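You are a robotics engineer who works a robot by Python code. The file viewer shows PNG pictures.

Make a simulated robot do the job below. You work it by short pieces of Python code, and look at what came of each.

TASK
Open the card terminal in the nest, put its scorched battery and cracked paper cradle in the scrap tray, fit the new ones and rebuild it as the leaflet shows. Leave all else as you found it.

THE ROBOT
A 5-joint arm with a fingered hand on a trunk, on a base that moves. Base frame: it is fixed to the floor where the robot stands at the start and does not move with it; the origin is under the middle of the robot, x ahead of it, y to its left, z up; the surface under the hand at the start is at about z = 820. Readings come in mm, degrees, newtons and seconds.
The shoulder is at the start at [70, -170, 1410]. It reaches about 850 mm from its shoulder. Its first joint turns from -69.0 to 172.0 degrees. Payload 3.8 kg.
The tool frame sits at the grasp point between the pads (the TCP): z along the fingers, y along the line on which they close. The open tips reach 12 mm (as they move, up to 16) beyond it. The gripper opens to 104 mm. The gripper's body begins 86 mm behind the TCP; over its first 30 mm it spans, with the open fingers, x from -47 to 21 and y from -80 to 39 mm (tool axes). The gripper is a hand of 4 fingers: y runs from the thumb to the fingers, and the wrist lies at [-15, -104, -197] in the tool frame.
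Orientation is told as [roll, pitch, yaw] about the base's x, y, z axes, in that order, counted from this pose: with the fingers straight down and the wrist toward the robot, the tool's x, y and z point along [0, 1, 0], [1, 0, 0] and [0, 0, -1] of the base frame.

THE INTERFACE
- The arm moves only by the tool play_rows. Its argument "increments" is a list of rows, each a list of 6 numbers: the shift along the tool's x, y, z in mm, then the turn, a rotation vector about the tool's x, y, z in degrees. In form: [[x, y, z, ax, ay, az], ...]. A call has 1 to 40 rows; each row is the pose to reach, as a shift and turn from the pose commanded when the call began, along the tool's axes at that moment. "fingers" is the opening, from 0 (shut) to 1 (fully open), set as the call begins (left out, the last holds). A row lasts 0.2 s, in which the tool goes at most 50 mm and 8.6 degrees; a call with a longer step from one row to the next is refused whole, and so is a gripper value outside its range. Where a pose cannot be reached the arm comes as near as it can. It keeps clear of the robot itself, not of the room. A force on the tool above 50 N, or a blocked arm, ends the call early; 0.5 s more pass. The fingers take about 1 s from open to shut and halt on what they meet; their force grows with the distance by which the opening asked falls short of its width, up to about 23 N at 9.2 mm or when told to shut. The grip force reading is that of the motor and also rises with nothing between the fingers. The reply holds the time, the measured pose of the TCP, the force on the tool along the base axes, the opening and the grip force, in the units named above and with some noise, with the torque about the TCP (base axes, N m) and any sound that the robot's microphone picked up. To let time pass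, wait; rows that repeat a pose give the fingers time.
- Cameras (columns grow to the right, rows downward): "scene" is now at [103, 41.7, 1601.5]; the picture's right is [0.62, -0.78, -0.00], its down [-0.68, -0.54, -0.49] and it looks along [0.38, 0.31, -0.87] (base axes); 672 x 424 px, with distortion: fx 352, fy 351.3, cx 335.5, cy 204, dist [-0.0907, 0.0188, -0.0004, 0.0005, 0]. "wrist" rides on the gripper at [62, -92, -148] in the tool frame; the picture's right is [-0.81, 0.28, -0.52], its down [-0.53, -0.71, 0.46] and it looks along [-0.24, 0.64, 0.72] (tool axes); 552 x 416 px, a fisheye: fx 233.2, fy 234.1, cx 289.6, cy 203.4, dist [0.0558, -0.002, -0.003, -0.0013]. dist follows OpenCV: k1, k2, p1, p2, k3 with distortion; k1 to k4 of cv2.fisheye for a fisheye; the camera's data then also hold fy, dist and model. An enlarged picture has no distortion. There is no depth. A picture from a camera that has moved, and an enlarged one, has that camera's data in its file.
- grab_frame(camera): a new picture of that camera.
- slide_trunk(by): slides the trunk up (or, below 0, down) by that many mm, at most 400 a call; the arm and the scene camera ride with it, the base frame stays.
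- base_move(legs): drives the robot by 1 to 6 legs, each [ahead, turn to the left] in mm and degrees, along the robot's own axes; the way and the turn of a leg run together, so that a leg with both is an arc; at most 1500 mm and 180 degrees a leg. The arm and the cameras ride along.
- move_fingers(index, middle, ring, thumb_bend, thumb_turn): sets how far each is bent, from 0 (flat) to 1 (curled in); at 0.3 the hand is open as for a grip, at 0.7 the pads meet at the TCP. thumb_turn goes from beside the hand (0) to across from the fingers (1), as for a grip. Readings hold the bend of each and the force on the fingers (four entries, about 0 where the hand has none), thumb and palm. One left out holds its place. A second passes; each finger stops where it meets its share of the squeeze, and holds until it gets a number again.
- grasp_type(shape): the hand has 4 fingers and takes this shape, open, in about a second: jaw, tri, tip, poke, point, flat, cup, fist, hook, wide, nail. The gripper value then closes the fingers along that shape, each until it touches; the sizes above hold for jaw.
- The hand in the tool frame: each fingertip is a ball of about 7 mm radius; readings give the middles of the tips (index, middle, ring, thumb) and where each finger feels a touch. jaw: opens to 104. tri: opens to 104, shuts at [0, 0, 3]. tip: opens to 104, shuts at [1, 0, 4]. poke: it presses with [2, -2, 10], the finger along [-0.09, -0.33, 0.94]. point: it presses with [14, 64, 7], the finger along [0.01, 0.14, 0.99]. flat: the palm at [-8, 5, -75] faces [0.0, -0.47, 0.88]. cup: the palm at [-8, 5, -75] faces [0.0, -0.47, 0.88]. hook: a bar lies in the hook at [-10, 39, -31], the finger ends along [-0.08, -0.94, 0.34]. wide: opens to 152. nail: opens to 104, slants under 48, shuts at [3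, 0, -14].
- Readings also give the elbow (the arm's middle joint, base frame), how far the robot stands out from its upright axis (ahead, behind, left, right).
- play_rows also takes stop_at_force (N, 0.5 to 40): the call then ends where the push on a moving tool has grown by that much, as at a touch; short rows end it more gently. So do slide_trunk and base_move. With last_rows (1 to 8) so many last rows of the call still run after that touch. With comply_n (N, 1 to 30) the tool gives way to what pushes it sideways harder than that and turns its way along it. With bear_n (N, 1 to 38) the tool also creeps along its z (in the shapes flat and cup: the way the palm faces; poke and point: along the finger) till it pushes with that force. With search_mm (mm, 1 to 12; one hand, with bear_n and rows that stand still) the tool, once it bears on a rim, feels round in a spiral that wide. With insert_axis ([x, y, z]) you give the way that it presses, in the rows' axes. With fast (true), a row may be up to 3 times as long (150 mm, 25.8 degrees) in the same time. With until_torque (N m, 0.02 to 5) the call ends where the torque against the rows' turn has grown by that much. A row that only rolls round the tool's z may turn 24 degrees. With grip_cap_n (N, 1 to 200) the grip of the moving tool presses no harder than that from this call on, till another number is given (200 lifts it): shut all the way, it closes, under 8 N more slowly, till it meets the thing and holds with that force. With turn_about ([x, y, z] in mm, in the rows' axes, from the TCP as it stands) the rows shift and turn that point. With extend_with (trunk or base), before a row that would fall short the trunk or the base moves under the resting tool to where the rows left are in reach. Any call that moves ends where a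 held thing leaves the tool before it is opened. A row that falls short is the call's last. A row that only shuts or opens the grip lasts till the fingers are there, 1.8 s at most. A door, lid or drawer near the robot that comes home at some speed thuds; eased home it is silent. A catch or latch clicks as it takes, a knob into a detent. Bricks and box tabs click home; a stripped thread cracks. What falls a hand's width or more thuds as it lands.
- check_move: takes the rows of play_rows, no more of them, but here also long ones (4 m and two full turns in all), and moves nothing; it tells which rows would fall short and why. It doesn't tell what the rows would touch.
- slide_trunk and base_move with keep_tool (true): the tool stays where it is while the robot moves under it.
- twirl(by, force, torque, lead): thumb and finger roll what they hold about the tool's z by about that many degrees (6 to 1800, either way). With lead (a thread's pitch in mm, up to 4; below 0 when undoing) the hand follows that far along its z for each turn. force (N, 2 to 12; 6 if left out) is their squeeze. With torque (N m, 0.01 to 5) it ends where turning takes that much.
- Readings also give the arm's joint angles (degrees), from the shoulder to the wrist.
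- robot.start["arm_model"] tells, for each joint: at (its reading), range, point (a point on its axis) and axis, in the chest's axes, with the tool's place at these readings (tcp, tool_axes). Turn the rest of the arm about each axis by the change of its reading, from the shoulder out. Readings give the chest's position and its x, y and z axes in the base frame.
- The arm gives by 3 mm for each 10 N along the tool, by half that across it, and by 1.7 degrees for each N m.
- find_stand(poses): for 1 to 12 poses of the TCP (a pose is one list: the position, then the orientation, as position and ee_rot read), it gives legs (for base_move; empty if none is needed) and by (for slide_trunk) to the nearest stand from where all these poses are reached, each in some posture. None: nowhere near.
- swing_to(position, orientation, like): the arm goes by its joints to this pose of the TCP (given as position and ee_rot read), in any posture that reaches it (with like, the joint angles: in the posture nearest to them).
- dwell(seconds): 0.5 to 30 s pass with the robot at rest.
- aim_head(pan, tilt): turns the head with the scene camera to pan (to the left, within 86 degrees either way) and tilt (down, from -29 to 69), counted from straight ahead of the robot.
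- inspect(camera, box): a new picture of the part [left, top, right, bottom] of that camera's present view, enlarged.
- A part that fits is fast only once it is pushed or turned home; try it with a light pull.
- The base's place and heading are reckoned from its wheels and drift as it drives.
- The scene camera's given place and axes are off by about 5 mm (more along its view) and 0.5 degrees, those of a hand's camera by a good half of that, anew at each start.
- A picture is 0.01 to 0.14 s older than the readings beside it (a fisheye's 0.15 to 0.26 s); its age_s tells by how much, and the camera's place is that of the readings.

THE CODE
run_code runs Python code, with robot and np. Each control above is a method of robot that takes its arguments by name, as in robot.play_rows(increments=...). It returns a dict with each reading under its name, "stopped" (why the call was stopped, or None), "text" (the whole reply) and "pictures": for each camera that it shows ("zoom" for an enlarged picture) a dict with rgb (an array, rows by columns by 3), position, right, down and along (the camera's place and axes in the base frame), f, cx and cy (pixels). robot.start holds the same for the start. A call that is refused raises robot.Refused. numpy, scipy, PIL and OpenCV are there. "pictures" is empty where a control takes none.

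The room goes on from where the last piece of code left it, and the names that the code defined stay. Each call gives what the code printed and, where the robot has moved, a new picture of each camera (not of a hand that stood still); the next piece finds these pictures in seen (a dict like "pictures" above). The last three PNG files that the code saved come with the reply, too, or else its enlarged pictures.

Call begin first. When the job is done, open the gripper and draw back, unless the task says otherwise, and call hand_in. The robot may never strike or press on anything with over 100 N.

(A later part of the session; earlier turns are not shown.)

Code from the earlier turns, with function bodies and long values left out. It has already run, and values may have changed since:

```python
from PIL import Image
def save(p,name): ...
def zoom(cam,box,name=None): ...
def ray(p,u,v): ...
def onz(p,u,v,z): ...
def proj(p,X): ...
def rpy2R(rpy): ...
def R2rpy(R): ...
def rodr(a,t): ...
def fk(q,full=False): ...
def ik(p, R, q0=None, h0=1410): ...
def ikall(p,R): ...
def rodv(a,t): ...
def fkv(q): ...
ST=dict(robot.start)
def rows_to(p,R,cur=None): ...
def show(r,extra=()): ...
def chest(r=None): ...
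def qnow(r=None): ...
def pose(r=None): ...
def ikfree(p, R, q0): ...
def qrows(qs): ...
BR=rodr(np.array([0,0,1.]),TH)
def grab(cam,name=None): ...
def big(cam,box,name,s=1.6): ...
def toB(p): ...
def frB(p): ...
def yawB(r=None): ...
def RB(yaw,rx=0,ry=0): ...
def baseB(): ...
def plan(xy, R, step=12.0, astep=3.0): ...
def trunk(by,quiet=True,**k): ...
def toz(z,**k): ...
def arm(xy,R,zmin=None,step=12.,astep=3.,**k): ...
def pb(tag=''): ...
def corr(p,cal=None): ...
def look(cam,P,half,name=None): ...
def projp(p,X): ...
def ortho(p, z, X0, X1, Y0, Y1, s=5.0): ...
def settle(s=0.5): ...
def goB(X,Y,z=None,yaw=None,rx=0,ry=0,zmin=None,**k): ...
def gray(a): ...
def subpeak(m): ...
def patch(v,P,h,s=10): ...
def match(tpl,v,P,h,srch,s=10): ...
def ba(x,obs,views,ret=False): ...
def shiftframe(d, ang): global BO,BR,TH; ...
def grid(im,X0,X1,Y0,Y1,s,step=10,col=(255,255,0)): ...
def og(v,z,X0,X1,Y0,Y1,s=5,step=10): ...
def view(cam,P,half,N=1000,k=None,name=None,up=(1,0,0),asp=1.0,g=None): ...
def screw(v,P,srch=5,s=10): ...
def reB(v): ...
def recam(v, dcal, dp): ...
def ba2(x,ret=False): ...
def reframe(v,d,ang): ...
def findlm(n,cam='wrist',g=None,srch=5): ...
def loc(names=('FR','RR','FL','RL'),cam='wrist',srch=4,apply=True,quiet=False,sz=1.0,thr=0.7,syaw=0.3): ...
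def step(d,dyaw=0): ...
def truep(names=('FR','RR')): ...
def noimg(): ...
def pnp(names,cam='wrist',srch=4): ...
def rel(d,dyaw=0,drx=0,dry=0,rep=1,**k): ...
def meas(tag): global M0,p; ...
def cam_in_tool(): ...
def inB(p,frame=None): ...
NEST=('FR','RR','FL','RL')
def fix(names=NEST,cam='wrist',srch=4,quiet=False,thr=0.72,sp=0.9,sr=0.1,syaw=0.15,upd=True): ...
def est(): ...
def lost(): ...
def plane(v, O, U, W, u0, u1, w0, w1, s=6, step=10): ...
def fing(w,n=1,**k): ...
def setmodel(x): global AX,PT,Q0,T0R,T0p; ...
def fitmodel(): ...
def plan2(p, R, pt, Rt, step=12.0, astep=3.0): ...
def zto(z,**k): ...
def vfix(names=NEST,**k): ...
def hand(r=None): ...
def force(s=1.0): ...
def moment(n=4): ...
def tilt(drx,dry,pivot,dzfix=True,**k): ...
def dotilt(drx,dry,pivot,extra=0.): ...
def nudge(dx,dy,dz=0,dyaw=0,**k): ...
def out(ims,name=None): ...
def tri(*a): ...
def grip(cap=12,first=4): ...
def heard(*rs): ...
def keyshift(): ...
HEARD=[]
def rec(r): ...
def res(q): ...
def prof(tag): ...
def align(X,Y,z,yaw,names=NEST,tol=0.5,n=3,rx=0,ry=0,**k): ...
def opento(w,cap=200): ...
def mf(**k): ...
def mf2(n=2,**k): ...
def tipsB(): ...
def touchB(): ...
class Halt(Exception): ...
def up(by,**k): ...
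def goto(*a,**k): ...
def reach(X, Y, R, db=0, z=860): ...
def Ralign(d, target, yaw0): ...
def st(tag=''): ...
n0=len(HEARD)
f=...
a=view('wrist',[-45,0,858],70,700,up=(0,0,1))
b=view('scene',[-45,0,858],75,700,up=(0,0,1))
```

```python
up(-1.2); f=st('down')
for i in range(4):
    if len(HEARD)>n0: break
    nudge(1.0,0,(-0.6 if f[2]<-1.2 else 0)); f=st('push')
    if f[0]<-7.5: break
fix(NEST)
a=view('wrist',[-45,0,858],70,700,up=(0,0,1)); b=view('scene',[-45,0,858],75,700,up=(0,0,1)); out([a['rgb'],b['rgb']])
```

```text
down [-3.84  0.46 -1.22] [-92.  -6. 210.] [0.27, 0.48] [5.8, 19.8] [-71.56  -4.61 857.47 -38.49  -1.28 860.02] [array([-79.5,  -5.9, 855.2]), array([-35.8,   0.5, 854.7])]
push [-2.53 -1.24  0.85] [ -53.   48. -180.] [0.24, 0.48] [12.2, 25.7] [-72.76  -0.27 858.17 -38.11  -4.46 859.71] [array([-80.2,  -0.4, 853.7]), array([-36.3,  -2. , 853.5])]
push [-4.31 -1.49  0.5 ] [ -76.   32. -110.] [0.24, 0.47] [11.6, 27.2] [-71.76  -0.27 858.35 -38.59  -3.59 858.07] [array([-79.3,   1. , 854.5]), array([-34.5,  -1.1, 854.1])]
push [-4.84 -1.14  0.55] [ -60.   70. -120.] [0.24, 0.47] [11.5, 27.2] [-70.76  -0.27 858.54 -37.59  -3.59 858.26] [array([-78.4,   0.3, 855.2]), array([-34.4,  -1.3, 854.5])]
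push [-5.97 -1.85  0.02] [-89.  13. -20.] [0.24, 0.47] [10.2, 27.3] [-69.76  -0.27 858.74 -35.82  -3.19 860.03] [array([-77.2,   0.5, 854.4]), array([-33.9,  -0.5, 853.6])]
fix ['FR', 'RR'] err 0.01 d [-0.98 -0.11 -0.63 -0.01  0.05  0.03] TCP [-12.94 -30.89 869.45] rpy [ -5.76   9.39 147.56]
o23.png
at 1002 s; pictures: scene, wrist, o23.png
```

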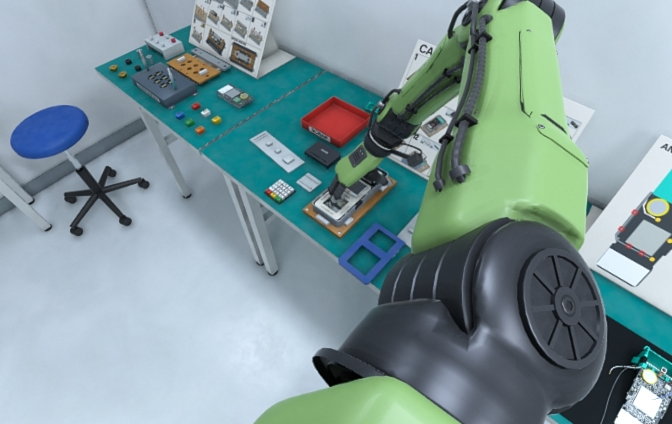

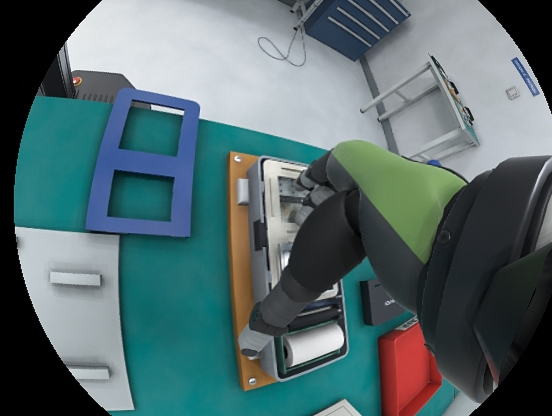

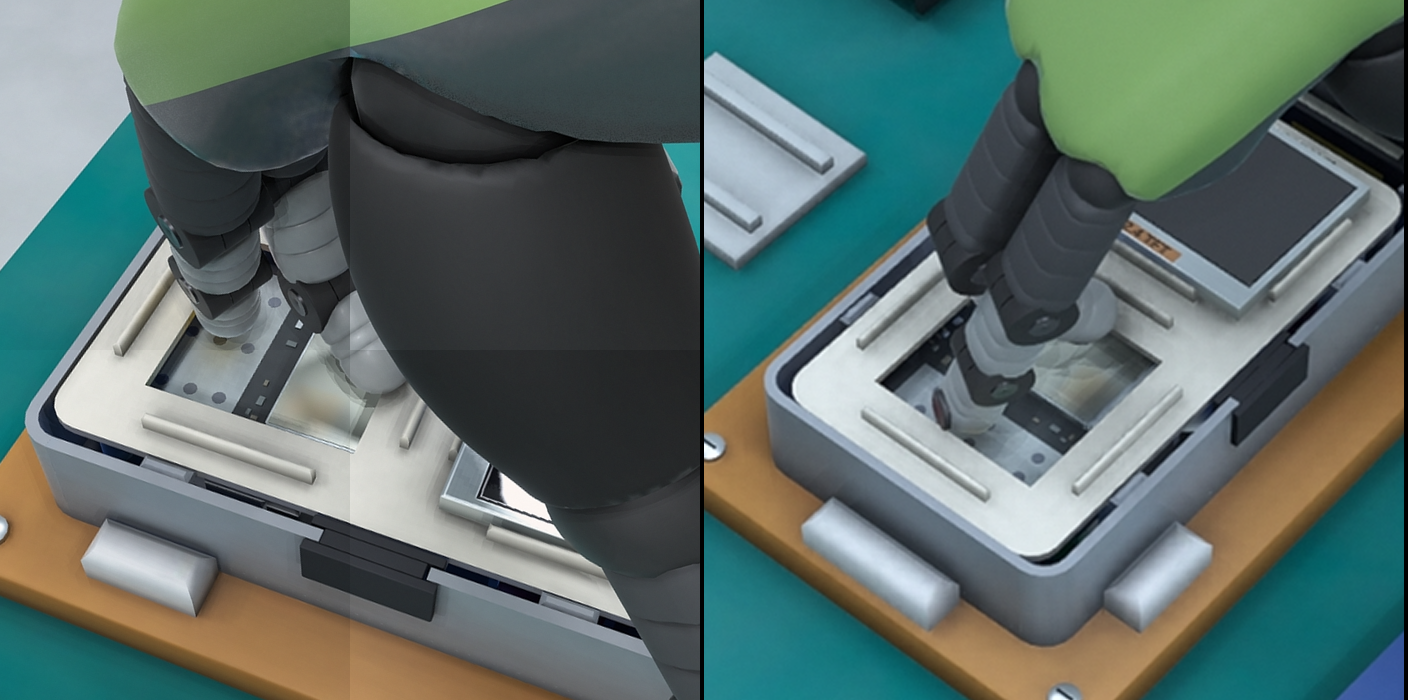

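```python
for i in range(4):
    if len(HEARD)>n0: break
    nudge(1.0,0.3,0); f=st('push')
    if f[0]<-8.5: break
for i in range(2):
    if len(HEARD)>n0: break
    up(0.9); f=st('up')
fix(NEST)
a=view('wrist',[-45,0,858],70,700,up=(0,0,1)); b=view('scene',[-45,0,858],75,700,up=(0,0,1)); out([a['rgb'],b['rgb']])
```

```text
push [-5.91 -1.28  0.05] [-99.  15. -30.] [0.24, 0.47] [9.9, 27.4] [-71.27   1.29 858.67 -35.84  -2.09 861.18] [array([-77.2,   2. , 856.6]), array([-34.3,   0.5, 855.3])]
push [-5.15 -1.59 -1.12] [-99.  15.  30.] [0.24, 0.46] [9.3, 25.5] [-72.31  -1.14 861.86 -35.9   -0.02 861.09] [array([-79. ,  -0.4, 856.4]), array([-36.2,   1.5, 855.4])]
push [-8.91 -2.78 -0.25] [-86.  33. 190.] [0.24, 0.47] [8.4, 30.5] [-68.67   1.64 860.55 -34.67   0.91 862.99] [array([-75.4,   1.9, 856.7]), array([-32.4,   3.2, 855.8])]
up [-9.84 -1.83 -1.32] [-35. 238. 190.] [0.2, 0.5] [4.7, 12.8] [-74.08   1.18 862.44 -28.26   1.33 865.03] [array([-76.7,   0.9, 856.7]), array([-21.7,   4.2, 858.7])]
up [-8.9  -3.49 -1.6 ] [-114.  250.  350.] [0.2, 0.5] [2.0, 10.0] [-73.83   2.63 863.69 -27.9    1.92 866.  ] [array([-73.8,   2.1, 858.7]), array([-22.6,   3.7, 860.1])]
fix ['FR', 'RR'] err 0.01 d [-0.08 -0.51  0.23 -0.02  0.01 -0.04] TCP [-12.66 -31.48 872.45] rpy [ -5.26   9.12 148.55]
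o24.png
at 1009 s; pictures: scene, wrist, o24.png
```

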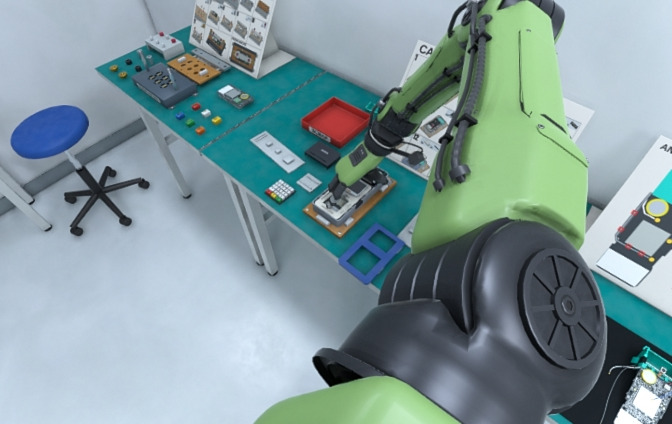

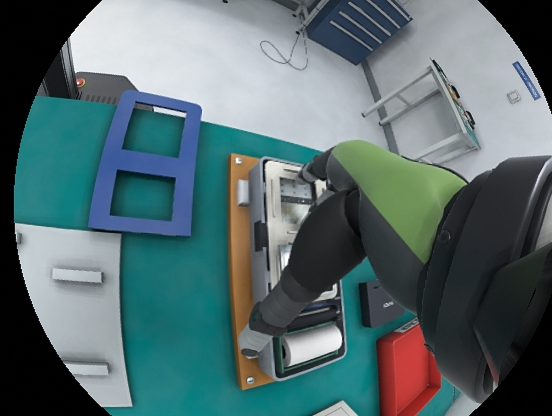

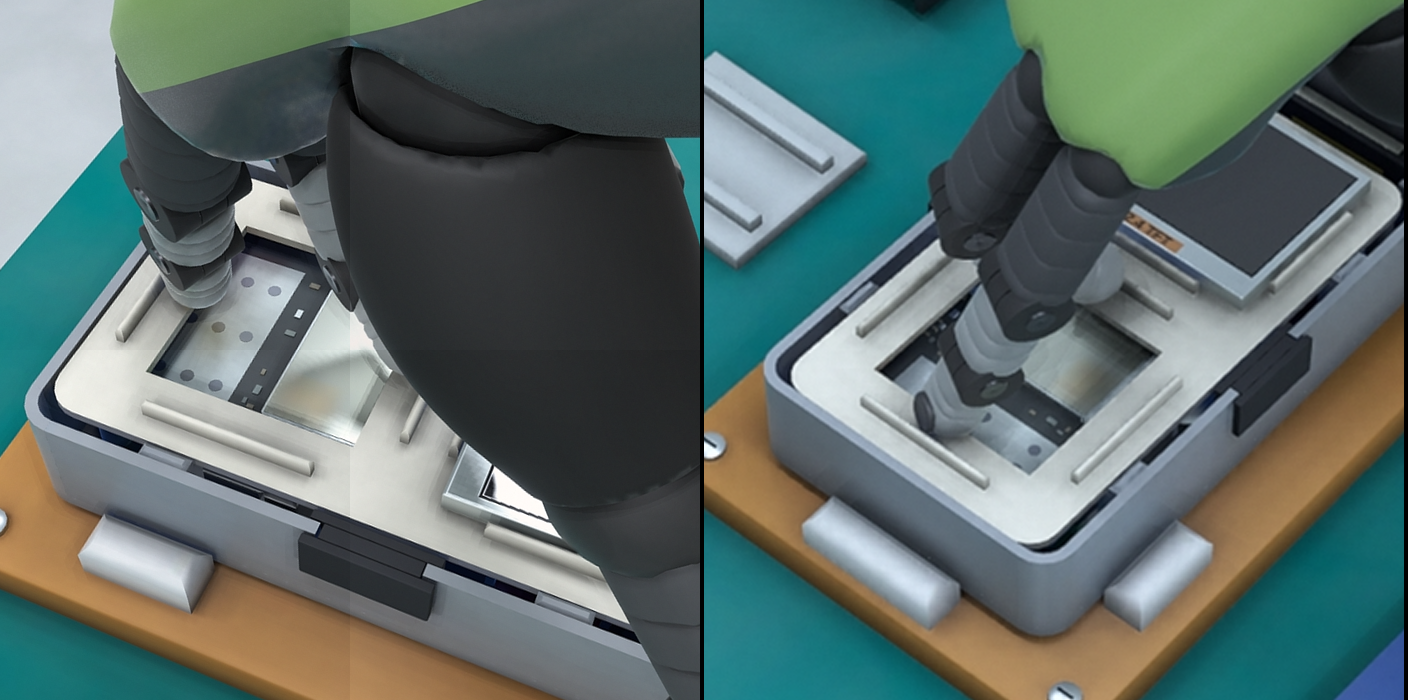

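```python
for i in range(5):
    nudge(-1.3,0,0.25); f=st('back')
    if abs(f[0])<1: break
for i in range(3):
    try: up(4)
    except Halt as e: print(e)
    st('up')
    
fix(NEST)
a=view('wrist',[-45,0,858],70,700,up=(0,0,1)); b=view('scene',[-45,0,858],75,700,up=(0,0,1)); out([a['rgb'],b['rgb']])
```

```text
back [-0.1   0.28 -0.22] [20. -3.  0.] [0.2, 0.61] [0.0, 0.0] [-79.5   -1.35 864.07 -22.88  -6.33 871.24] []
up [ 0.16 -0.01 -0.22] [-33. -15.  10.] [0.2, 0.61] [0.1, 0.0] [-79.5   -1.35 868.07 -22.88  -6.33 875.24] []
up [0.09 0.2  0.43] [-18.  13. -20.] [0.2, 0.61] [0.0, 0.0] [-79.5   -1.35 872.07 -22.88  -6.33 879.24] []
up [-0.22  0.06  0.3 ] [-13. -18.  20.] [0.2, 0.61] [0.1, 0.0] [-79.5   -1.35 876.07 -22.88  -6.33 883.24] []
fix ['FR', 'RR'] err 0.01 d [-0.22  0.02 -0.87 -0.01  0.02 -0.04] TCP [ -8.56 -29.68 884.33] rpy [ -6.04   9.43 147.48]
o25.png
at 1015 s; pictures: scene, wrist, o25.png
```

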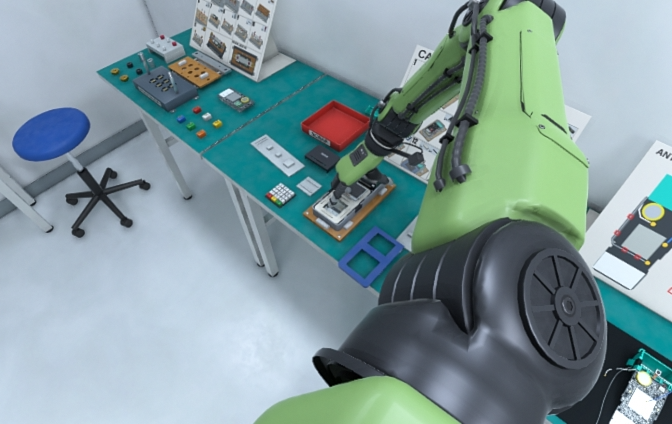

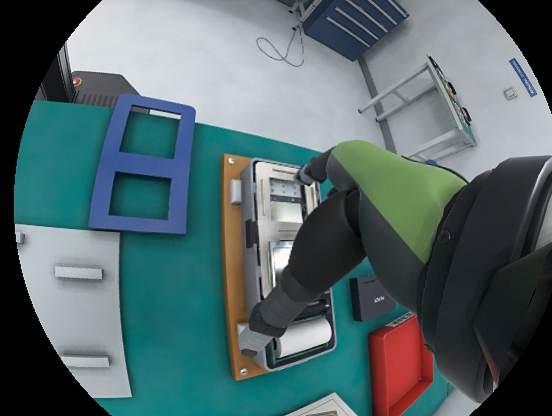

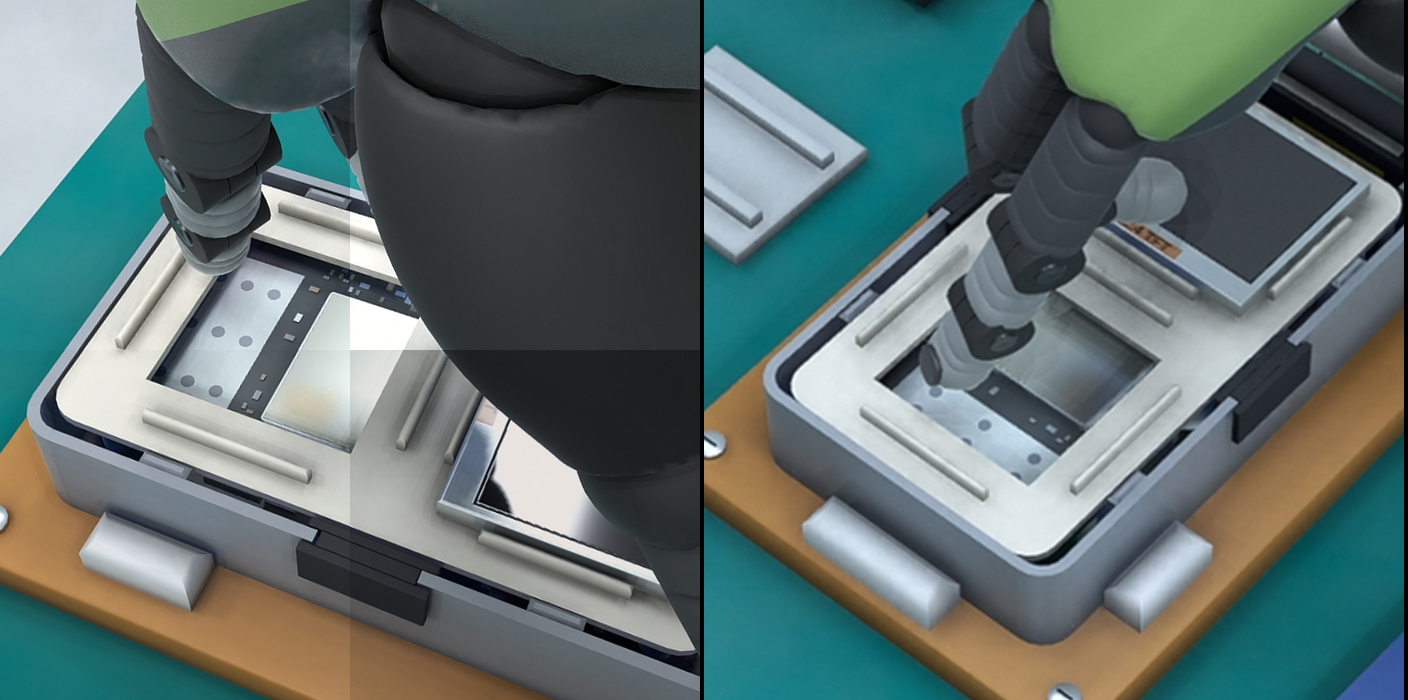

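```python
up(45); goto(-60,0,935,90); assert ST['position'][2]>925
rec(robot.grasp_type(shape='tip')); opento(30); opento(10,8); hand()
align(-69,0,882,90)
zto(866); r=zto(858,stop_at_force=1.8); print(force()); fix(NEST); print(tipsB()[[0,3]],touchB())
up(0.6)
def st(tag='',ii=(0,3)):
    f=force(0.6); tb=touchB() or [None]*4; print(tag,f,[ST['finger forces'][i if i<3 else 4] for i in ii],tipsB()[list(ii)].ravel(),[tb[i] for i in ii]); return f
n0=len(HEARD)
for d in (-3,-1.5,-1.5,-1.2,-1.0,-1.0):
    nudge(d,0); f=st('push')
    if f[0]>6.3: break
fix(NEST); noimg()
```

```text
w 12.6 ff 0.1 [0.0, 0.0, 0.0, 0.0, 0.0, 0.0] tips [[1.3, 12.2, 3.5], [-8.8, -3.2, -47.5], [-25.0, -7.5, -55.0], [-0.6, -12.9, 3.0]] F [0.4, 0.1, 0.2] M [0.02, -0.01, -0.01]
aligned [-69.18  -0.22 881.9 ] [-0.05  0.22 90.08] tries 2
t 1032.7 pos [458.6, 181.4, 858.8] rot [-0.1, 0.1, 98.6] F [0.6, 0.1, 5.0] w 10.5 h 1270.7 q [-53.5, 101.8, 106.3, -18.0, 104.0] stop the force on the tool changed by as much as was asked; the commanded pose is now the measured one
[ 0.11 -0.32  4.32]
fix ['FR', 'FL'] err 0.02 d [-0.77  0.51 -0.75 -0.01  0.03 -0.03] TCP [-69.21   1.45 859.54] rpy [-0.01 -0.04 90.14]
[[-70.44  13.15 855.74]
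 [-68.98 -11.25 857.53]] [array([-72.4,  15.7, 846.9]), None, None, None]
push [-0.13 -0.38  1.74] [0.9, 0.0] [-73.44  13.15 856.34 -71.77 -11.95 858.13] [array([-76.1,  14.8, 848.7]), None]
push [0.46 0.04 0.  ] [0.5, 0.0] [-74.53  11.85 857.33 -73.38  -9.95 858.52] [array([-81.7,  11.3, 856.3]), None]
push [ 1.2  -0.41  0.24] [0.9, 0.6] [-75.84  14.75 856.34 -74.17 -12.04 857.12] [array([-82.6,  14.5, 855.5]), array([-82. , -12.2, 855.7])]
push [ 2.23 -0.36 -0.33] [1.4, 0.9] [-77.84  13.35 856.76 -75.37 -12.04 857.45] [array([-82.4,  13.1, 856.6]), array([-83.8, -11.8, 856.1])]
push [4.13 0.23 0.55] [2.2, 1.9] [-78.54  13.35 857.95 -77.67 -11.95 857.93] [array([-83. ,  12.9, 856.6]), array([-82.9, -12.3, 855.8])]
push [5.49 0.05 0.17] [3.3, 2.1] [-79.54  13.35 858.23 -78.67 -11.95 858.21] [array([-83.9,  13.8, 857.3]), array([-84.7, -12.5, 856.9])]
fix ['FR', 'RR', 'FL'] err 0.04 d [-0.12  0.66  0.49  0.02  0.03 -0.1 ] TCP [-74.88   0.06 860.56] rpy [-0.32  0.11 89.96]
at 1043 s; pictures: scene, wrist, a.png
```

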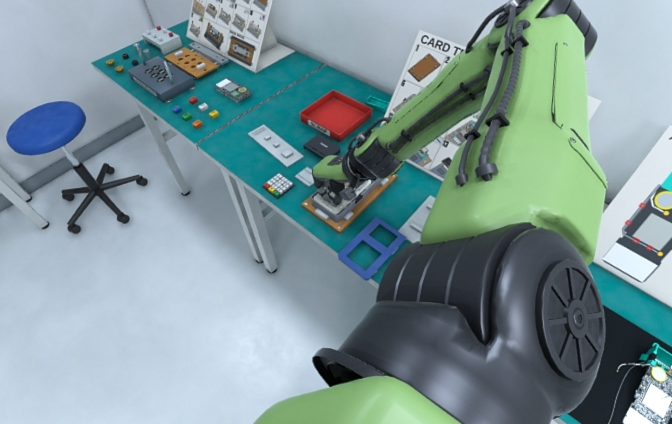

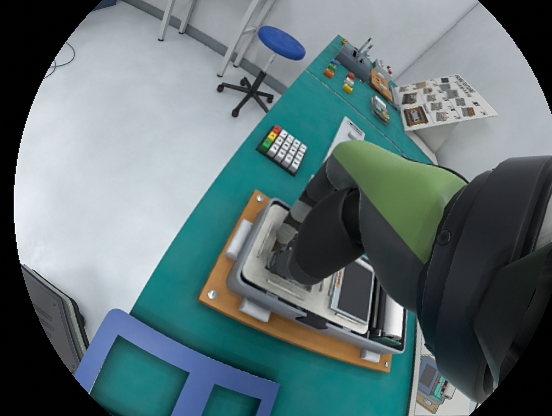

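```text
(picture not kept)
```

```python
import inspect as _i
print(est()); print(force(0.5)); print(tipsB())
```

```text
(array([-74.88,   0.06, 860.56]), array([[-1.  ,  0.  ,  0.01],
       [ 0.  ,  1.  , -0.  ],
       [-0.01, -0.  , -1.  ]]))
[5.55 0.1  0.49]
[[-75.95  11.95 856.93]
 [-65.64  -4.06 907.82]
 [-49.39  -6.76 915.81]
 [-75.17 -13.35 856.98]]
at 1044 s; pictures: scene, wrist
```

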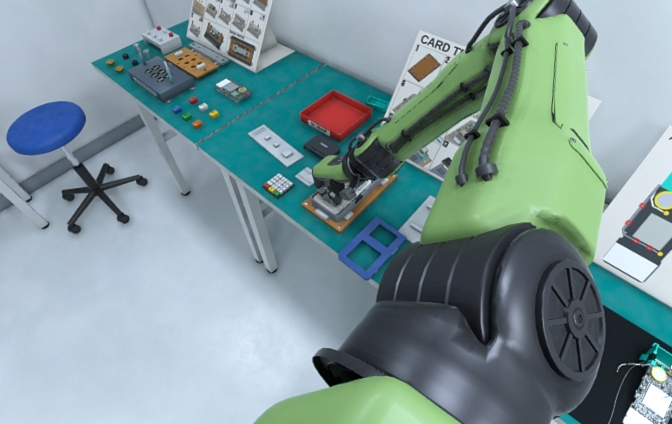

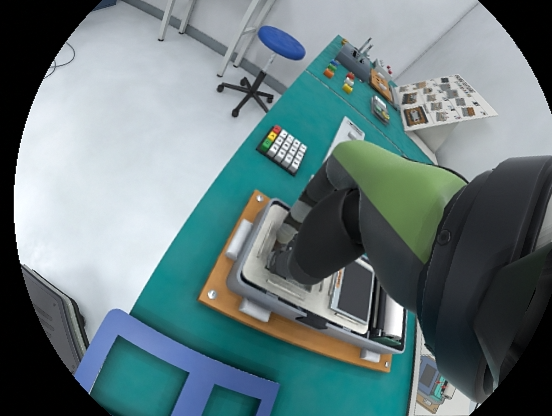

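```python
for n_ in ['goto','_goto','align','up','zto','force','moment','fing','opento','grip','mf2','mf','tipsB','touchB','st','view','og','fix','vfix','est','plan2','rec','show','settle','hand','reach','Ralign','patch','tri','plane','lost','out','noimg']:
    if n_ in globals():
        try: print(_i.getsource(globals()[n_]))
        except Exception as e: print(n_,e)
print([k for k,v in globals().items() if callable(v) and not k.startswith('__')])
v=view('wrist',(-75,0,856),45,900); out([v['rgb']] if isinstance(v,dict) else [v])
```

```text
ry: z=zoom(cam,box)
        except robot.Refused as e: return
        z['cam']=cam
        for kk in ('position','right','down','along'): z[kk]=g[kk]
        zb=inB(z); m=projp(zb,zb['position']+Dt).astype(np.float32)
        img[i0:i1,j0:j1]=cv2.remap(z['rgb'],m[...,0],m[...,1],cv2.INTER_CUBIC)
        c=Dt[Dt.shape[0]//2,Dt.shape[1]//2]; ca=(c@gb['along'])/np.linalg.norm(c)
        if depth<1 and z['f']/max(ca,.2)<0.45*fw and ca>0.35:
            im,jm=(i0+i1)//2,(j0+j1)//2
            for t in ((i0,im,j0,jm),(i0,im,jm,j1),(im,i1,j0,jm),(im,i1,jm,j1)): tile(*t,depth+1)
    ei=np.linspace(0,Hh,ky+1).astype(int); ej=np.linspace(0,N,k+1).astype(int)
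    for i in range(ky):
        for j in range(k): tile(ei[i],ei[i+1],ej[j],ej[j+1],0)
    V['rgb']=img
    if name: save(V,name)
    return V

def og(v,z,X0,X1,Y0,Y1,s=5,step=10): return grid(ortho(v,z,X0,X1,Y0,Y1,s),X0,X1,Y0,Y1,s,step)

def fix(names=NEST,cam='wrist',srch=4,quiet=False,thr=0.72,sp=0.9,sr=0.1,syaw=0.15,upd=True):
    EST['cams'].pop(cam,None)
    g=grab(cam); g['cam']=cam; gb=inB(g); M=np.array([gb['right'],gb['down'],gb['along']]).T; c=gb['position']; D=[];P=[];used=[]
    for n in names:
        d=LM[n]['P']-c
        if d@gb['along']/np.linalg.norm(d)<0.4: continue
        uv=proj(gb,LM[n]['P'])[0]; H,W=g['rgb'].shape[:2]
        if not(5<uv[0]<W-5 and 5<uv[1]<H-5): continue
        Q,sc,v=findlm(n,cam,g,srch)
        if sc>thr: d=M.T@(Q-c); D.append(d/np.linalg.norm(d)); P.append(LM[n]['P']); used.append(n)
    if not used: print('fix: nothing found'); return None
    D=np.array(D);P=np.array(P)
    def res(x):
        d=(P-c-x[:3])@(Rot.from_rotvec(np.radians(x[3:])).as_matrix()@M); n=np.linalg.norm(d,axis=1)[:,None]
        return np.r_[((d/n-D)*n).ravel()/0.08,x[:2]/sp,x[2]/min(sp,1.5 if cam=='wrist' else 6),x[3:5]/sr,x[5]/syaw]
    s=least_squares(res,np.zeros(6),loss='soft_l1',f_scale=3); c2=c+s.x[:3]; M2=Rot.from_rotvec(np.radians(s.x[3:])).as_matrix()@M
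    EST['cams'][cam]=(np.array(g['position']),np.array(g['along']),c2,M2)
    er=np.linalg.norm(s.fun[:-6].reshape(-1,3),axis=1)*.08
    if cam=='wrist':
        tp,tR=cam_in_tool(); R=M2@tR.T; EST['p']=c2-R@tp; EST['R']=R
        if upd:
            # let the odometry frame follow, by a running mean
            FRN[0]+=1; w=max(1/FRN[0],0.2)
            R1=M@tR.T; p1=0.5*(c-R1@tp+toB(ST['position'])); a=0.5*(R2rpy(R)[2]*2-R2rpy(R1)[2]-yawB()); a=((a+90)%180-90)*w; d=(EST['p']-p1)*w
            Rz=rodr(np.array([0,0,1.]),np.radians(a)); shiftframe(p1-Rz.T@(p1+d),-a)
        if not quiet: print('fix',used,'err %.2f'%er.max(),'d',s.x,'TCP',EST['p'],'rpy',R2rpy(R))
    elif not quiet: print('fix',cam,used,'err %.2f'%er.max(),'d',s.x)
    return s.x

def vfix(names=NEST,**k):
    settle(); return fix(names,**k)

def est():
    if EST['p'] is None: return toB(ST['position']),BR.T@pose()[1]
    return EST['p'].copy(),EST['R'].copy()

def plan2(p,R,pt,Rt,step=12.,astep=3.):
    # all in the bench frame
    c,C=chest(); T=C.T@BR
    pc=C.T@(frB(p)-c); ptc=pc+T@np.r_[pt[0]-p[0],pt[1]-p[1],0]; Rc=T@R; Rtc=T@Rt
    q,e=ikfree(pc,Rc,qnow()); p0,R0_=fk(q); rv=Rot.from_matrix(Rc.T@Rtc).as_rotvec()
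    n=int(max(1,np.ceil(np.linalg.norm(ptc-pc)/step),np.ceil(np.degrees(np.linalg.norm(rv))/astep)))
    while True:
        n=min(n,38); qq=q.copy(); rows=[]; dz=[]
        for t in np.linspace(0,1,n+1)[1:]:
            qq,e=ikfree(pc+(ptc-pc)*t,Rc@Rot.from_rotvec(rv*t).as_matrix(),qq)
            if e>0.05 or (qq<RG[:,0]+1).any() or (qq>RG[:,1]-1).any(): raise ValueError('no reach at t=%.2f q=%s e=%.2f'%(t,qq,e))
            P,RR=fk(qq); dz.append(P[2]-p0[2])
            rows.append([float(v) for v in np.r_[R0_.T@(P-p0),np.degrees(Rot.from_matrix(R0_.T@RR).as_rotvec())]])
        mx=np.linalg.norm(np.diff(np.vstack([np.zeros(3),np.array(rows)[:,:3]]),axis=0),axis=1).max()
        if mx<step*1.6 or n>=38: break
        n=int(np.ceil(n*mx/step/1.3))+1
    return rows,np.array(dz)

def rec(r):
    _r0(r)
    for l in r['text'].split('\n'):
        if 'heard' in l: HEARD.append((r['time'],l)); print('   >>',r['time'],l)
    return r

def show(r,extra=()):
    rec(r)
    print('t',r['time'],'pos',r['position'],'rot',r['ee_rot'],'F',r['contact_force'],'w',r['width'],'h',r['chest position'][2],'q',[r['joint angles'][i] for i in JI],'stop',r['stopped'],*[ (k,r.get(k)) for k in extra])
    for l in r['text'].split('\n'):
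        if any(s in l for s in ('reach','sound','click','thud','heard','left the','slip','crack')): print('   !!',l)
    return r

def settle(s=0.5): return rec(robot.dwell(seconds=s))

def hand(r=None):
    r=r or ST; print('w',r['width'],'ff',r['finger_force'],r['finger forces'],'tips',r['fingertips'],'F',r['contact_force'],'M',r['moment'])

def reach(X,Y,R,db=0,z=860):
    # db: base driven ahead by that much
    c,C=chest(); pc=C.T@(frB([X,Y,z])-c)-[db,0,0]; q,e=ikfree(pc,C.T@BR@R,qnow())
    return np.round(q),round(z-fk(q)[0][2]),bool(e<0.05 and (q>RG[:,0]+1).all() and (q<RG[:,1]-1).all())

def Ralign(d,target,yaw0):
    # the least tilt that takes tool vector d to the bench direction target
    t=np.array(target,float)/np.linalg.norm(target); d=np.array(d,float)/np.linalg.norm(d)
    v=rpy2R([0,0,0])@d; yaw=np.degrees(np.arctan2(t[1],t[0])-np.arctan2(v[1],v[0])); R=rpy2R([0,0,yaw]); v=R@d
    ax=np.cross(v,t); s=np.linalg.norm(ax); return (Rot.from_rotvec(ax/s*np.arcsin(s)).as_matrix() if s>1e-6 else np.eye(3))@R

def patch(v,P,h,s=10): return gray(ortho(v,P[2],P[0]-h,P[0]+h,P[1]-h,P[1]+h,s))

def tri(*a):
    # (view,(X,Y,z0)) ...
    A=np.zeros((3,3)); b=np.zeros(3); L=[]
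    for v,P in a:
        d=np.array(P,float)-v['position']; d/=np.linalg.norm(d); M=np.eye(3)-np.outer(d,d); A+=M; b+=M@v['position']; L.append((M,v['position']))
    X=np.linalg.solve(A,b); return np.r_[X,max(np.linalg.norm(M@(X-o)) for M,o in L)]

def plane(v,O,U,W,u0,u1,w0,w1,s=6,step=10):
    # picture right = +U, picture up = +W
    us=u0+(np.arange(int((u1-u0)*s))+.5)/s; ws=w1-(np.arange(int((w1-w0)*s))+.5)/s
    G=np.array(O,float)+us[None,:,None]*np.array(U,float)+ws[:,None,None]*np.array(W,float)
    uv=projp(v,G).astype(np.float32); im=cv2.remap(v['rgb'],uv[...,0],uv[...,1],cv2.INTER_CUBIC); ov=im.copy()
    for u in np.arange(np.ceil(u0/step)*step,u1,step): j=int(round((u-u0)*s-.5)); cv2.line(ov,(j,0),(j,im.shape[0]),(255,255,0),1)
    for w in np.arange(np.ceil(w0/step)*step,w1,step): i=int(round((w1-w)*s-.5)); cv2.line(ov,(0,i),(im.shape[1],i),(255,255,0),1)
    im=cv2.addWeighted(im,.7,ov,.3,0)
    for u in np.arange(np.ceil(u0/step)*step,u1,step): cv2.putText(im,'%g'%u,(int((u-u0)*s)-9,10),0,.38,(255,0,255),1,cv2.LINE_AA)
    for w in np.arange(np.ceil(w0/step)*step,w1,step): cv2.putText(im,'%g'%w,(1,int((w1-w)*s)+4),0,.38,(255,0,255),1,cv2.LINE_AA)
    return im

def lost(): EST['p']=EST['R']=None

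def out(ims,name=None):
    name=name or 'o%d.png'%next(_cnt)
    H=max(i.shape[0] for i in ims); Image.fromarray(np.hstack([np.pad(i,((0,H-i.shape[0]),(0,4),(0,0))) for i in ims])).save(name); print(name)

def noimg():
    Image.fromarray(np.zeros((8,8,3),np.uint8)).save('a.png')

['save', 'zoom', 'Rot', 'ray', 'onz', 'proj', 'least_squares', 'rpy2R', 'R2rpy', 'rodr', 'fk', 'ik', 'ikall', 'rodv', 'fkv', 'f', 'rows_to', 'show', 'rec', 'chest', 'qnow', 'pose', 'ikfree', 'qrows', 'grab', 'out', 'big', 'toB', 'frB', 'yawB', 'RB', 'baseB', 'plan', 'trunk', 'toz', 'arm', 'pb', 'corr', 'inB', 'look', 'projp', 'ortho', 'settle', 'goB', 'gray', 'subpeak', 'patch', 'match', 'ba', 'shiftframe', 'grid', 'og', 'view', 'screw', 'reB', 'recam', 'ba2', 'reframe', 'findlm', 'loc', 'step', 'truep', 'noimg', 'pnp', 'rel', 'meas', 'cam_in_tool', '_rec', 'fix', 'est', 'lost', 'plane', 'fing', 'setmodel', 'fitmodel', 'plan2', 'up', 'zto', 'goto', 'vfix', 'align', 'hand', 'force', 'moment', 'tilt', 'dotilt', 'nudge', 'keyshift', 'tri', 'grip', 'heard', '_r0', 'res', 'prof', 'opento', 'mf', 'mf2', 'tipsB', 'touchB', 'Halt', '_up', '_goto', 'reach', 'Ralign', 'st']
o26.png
at 1044 s; pictures: o26.png
```

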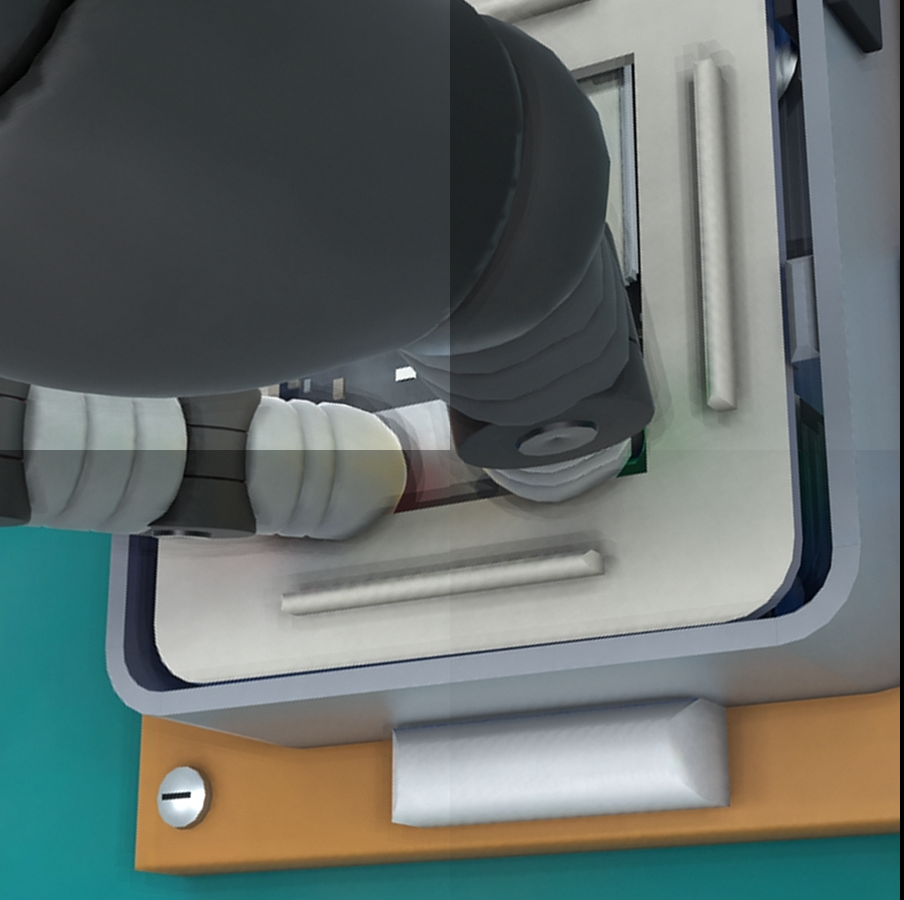

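```python
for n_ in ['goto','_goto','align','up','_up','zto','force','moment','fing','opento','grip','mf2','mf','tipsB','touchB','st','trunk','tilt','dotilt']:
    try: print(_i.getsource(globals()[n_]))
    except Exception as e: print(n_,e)
print(ST['text'])
noimg()
```

```text
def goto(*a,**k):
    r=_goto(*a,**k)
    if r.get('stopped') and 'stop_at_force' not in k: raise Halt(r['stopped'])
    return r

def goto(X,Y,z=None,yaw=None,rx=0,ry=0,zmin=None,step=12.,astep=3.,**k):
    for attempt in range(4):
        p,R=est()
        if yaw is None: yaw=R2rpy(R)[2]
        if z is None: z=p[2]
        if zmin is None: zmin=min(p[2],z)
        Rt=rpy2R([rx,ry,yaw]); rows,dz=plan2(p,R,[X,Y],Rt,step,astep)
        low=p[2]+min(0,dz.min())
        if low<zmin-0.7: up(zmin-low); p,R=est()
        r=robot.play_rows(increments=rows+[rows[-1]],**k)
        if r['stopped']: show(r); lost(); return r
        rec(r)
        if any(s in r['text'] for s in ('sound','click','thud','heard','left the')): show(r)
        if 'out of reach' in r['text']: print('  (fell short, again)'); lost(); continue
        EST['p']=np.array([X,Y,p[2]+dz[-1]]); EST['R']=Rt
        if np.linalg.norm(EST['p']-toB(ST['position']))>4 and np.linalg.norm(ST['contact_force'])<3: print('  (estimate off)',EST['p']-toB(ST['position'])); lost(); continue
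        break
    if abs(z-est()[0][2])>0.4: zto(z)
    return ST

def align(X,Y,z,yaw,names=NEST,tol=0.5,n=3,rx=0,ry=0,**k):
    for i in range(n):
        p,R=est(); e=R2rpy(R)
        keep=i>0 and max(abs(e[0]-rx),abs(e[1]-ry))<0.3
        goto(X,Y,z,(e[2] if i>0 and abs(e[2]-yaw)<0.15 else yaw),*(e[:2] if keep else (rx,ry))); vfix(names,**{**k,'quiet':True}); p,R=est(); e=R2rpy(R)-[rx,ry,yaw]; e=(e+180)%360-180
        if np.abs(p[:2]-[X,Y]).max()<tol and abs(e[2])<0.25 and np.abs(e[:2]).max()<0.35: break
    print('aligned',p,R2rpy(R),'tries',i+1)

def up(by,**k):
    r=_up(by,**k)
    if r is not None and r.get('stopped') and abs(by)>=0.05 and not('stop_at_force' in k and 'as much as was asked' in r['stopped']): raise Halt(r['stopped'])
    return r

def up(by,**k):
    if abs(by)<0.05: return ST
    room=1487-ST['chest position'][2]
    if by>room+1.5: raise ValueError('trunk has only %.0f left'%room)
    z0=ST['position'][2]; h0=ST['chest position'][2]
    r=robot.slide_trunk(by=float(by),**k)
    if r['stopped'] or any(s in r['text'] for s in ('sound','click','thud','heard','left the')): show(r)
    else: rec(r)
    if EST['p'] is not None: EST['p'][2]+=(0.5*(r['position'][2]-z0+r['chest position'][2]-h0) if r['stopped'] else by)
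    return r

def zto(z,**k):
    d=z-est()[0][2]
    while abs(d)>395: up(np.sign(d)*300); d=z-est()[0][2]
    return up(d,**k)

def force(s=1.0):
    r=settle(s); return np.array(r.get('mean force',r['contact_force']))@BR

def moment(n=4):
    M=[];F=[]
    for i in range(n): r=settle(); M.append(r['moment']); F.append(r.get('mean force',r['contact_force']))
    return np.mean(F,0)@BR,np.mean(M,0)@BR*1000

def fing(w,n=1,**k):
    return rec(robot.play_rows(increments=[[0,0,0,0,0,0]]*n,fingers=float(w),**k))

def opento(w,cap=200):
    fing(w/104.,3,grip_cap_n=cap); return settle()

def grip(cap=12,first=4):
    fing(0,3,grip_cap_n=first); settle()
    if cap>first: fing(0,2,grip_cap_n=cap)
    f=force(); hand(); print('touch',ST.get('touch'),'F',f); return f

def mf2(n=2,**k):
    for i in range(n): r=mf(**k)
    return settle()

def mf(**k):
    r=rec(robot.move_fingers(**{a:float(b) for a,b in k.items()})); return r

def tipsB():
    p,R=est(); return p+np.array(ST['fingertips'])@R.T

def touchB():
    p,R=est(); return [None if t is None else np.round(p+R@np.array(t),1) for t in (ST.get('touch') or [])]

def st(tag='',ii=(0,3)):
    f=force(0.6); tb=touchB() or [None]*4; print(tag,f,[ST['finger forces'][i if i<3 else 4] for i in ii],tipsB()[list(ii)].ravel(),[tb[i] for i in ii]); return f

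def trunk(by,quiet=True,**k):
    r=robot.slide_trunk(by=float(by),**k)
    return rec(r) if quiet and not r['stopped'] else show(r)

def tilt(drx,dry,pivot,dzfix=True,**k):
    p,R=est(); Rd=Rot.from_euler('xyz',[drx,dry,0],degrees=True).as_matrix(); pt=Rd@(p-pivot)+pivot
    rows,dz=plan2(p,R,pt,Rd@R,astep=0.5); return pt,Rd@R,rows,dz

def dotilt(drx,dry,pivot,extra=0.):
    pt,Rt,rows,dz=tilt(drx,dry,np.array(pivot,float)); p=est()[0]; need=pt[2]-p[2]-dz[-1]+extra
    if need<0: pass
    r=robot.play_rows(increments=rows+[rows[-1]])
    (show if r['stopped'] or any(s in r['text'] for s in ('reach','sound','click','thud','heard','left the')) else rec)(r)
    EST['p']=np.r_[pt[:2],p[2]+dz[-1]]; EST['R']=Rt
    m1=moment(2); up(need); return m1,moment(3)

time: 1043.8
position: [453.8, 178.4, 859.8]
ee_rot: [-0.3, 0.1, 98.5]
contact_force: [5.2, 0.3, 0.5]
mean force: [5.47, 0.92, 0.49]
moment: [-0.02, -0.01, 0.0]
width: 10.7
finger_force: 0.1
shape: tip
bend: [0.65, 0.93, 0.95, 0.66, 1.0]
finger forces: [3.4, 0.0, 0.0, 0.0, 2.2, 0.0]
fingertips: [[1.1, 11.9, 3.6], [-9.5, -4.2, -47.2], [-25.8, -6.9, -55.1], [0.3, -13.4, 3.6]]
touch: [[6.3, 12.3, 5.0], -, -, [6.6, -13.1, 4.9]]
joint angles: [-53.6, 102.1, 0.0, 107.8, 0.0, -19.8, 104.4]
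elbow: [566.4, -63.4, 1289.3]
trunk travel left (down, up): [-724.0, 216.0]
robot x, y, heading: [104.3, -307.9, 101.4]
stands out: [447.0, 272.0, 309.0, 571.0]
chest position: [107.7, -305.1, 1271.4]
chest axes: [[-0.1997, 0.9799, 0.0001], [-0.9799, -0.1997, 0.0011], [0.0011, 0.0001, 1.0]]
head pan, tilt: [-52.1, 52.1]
at 1044 s; pictures: a.png
```

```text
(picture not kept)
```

```python
up(-0.9); st('low')
nudge(-0.5,0); f=st('push')
if f[0]<6.5: nudge(-0.4,0); f=st('push')
n0=len(HEARD)
for i in range(4):
    up(0.8); f=st('up%d'%i)
    if len(HEARD)>n0: break
print(est()[0])
v=view('wrist',(-75,0,856),45,900); out([v['rgb']])
```

```text
low [ 5.96 -0.79  1.75] [4.8, 2.6] [-75.94  12.05 855.03 -75.17 -13.35 856.08] [array([-79.7,  12.4, 853.1]), array([-80.9, -12.4, 853.9])]
push [ 6.7  -0.63  1.51] [3.5, 3.3] [-76.45  12.25 856.37 -74.77 -13.25 857.63] [array([-80.9,  12.3, 856.1]), array([-81.9, -12.9, 855.3])]
up0 [ 6.67 -0.74  1.16] [4.3, 3.4] [-75.54  12.65 855.87 -74.77 -13.25 858.43] [array([-80.4,  13.7, 854. ]), array([-81.7, -13.2, 856.2])]
up1 [5.55 0.03 0.25] [2.7, 2.4] [-77.05  11.35 857.27 -74.77 -13.25 859.23] [array([-80. ,  12.4, 855.2]), array([-81.4, -12.4, 855.8])]
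up2 [6.06 0.1  0.75] [3.2, 3.0] [-77.05  11.35 858.07 -75.97 -13.25 859.42] [array([-81.1,  12.4, 856.4]), array([-80.5, -13.3, 855.9])]
up3 [ 4.05 -0.2   3.11] [2.9, 2.3] [-75.75  11.05 859.67 -75.17 -11.95 860.62] [array([-79.2,  12.6, 854. ]), array([-79.4, -12.9, 853.9])]
[-75.38   0.06 863.  ]
o27.png
at 1051 s; pictures: scene, wrist, o27.png
```

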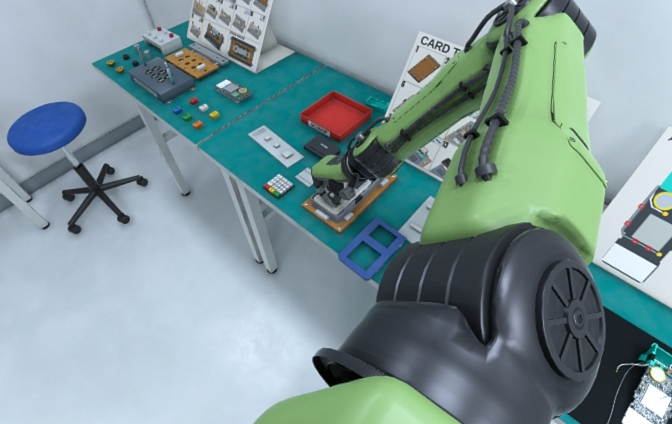

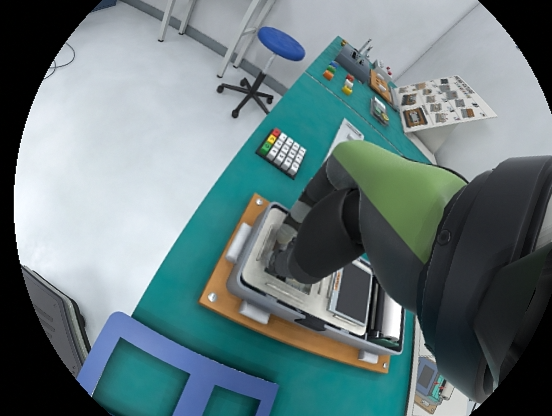

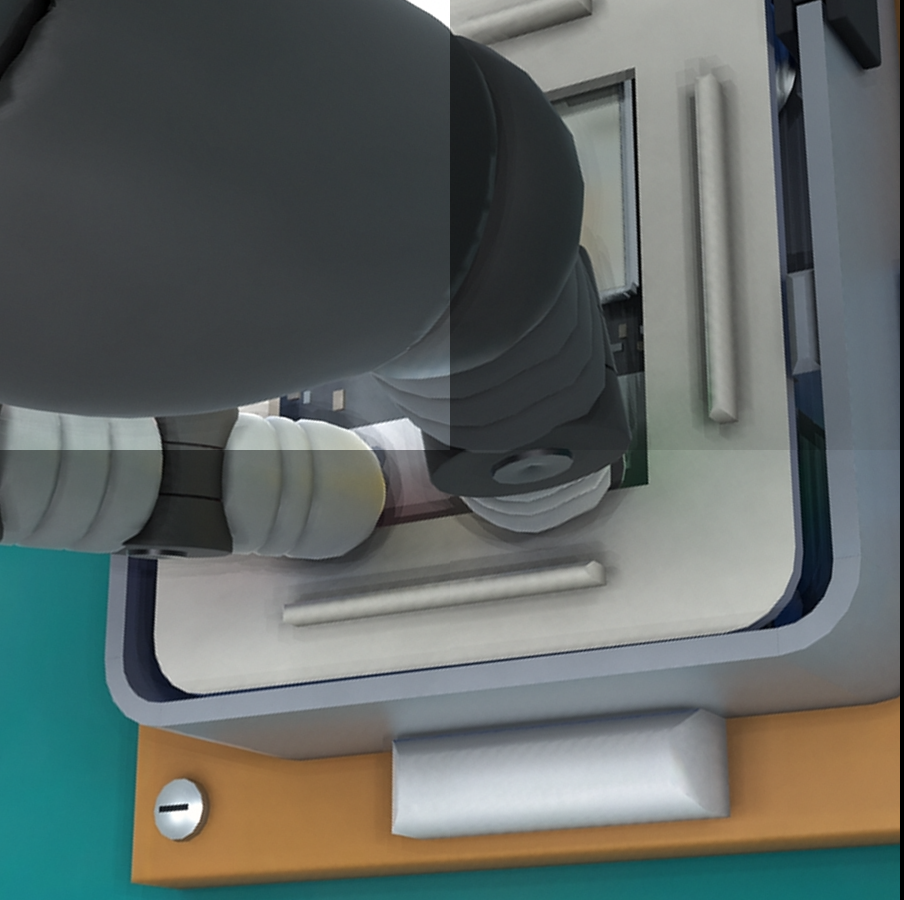

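```python
nudge(6,0); print(force(0.5)); up(45); print(vfix())
import os,glob
fs=sorted(glob.glob('*.png'),key=os.path.getmtime)
print([(f,Image.open(f).size) for f in fs][:80])
print(os.getcwd())
```

```text
[-0.32 -0.11 -0.61]
fix ['FR', 'RR', 'FL'] err 0.03 d [ 0.23  0.01 -0.06 -0.04 -0.06 -0.09] TCP [-72.36  -0.12 908.12] rpy [-0.09  0.15 90.07]
[ 0.23  0.01 -0.06 -0.04 -0.06 -0.09]
[('c.png', (1500, 1500)), ('b.png', (1600, 880)), ('o0.png', (1508, 675)), ('o1.png', (1408, 700)), ('o2.png', (1408, 700)), ('o3.png', (1408, 700)), ('o4.png', (2008, 1000)), ('o5.png', (1808, 900)), ('o6.png', (1808, 900)), ('o7.png', (1608, 800)), ('o8.png', (1544, 1200)), ('prof.png', (1794, 1035)), ('o9.png', (1408, 700)), ('o10.png', (1408, 700)), ('o11.png', (1408, 700)), ('o12.png', (1812, 720)), ('o13.png', (2258, 1200)), ('o14.png', (1408, 700)), ('o15.png', (1408, 700)), ('o16.png', (1408, 700)), ('o17.png', (1808, 900)), ('o18.png', (1608, 800)), ('o19.png', (1608, 800)), ('o20.png', (1408, 700)), ('o21.png', (1408, 700)), ('o22.png', (1408, 700)), ('o23.png', (1408, 700)), ('o24.png', (1408, 700)), ('o25.png', (1408, 700)), ('o26.png', (904, 900)), ('a.png', (8, 8)), ('o27.png', (904, 900))]
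/workdir/runs/start0
at 1055 s; pictures: scene, wrist, 3000_zoom.png, 3001_zoom.png, 3002_zoom.png
```

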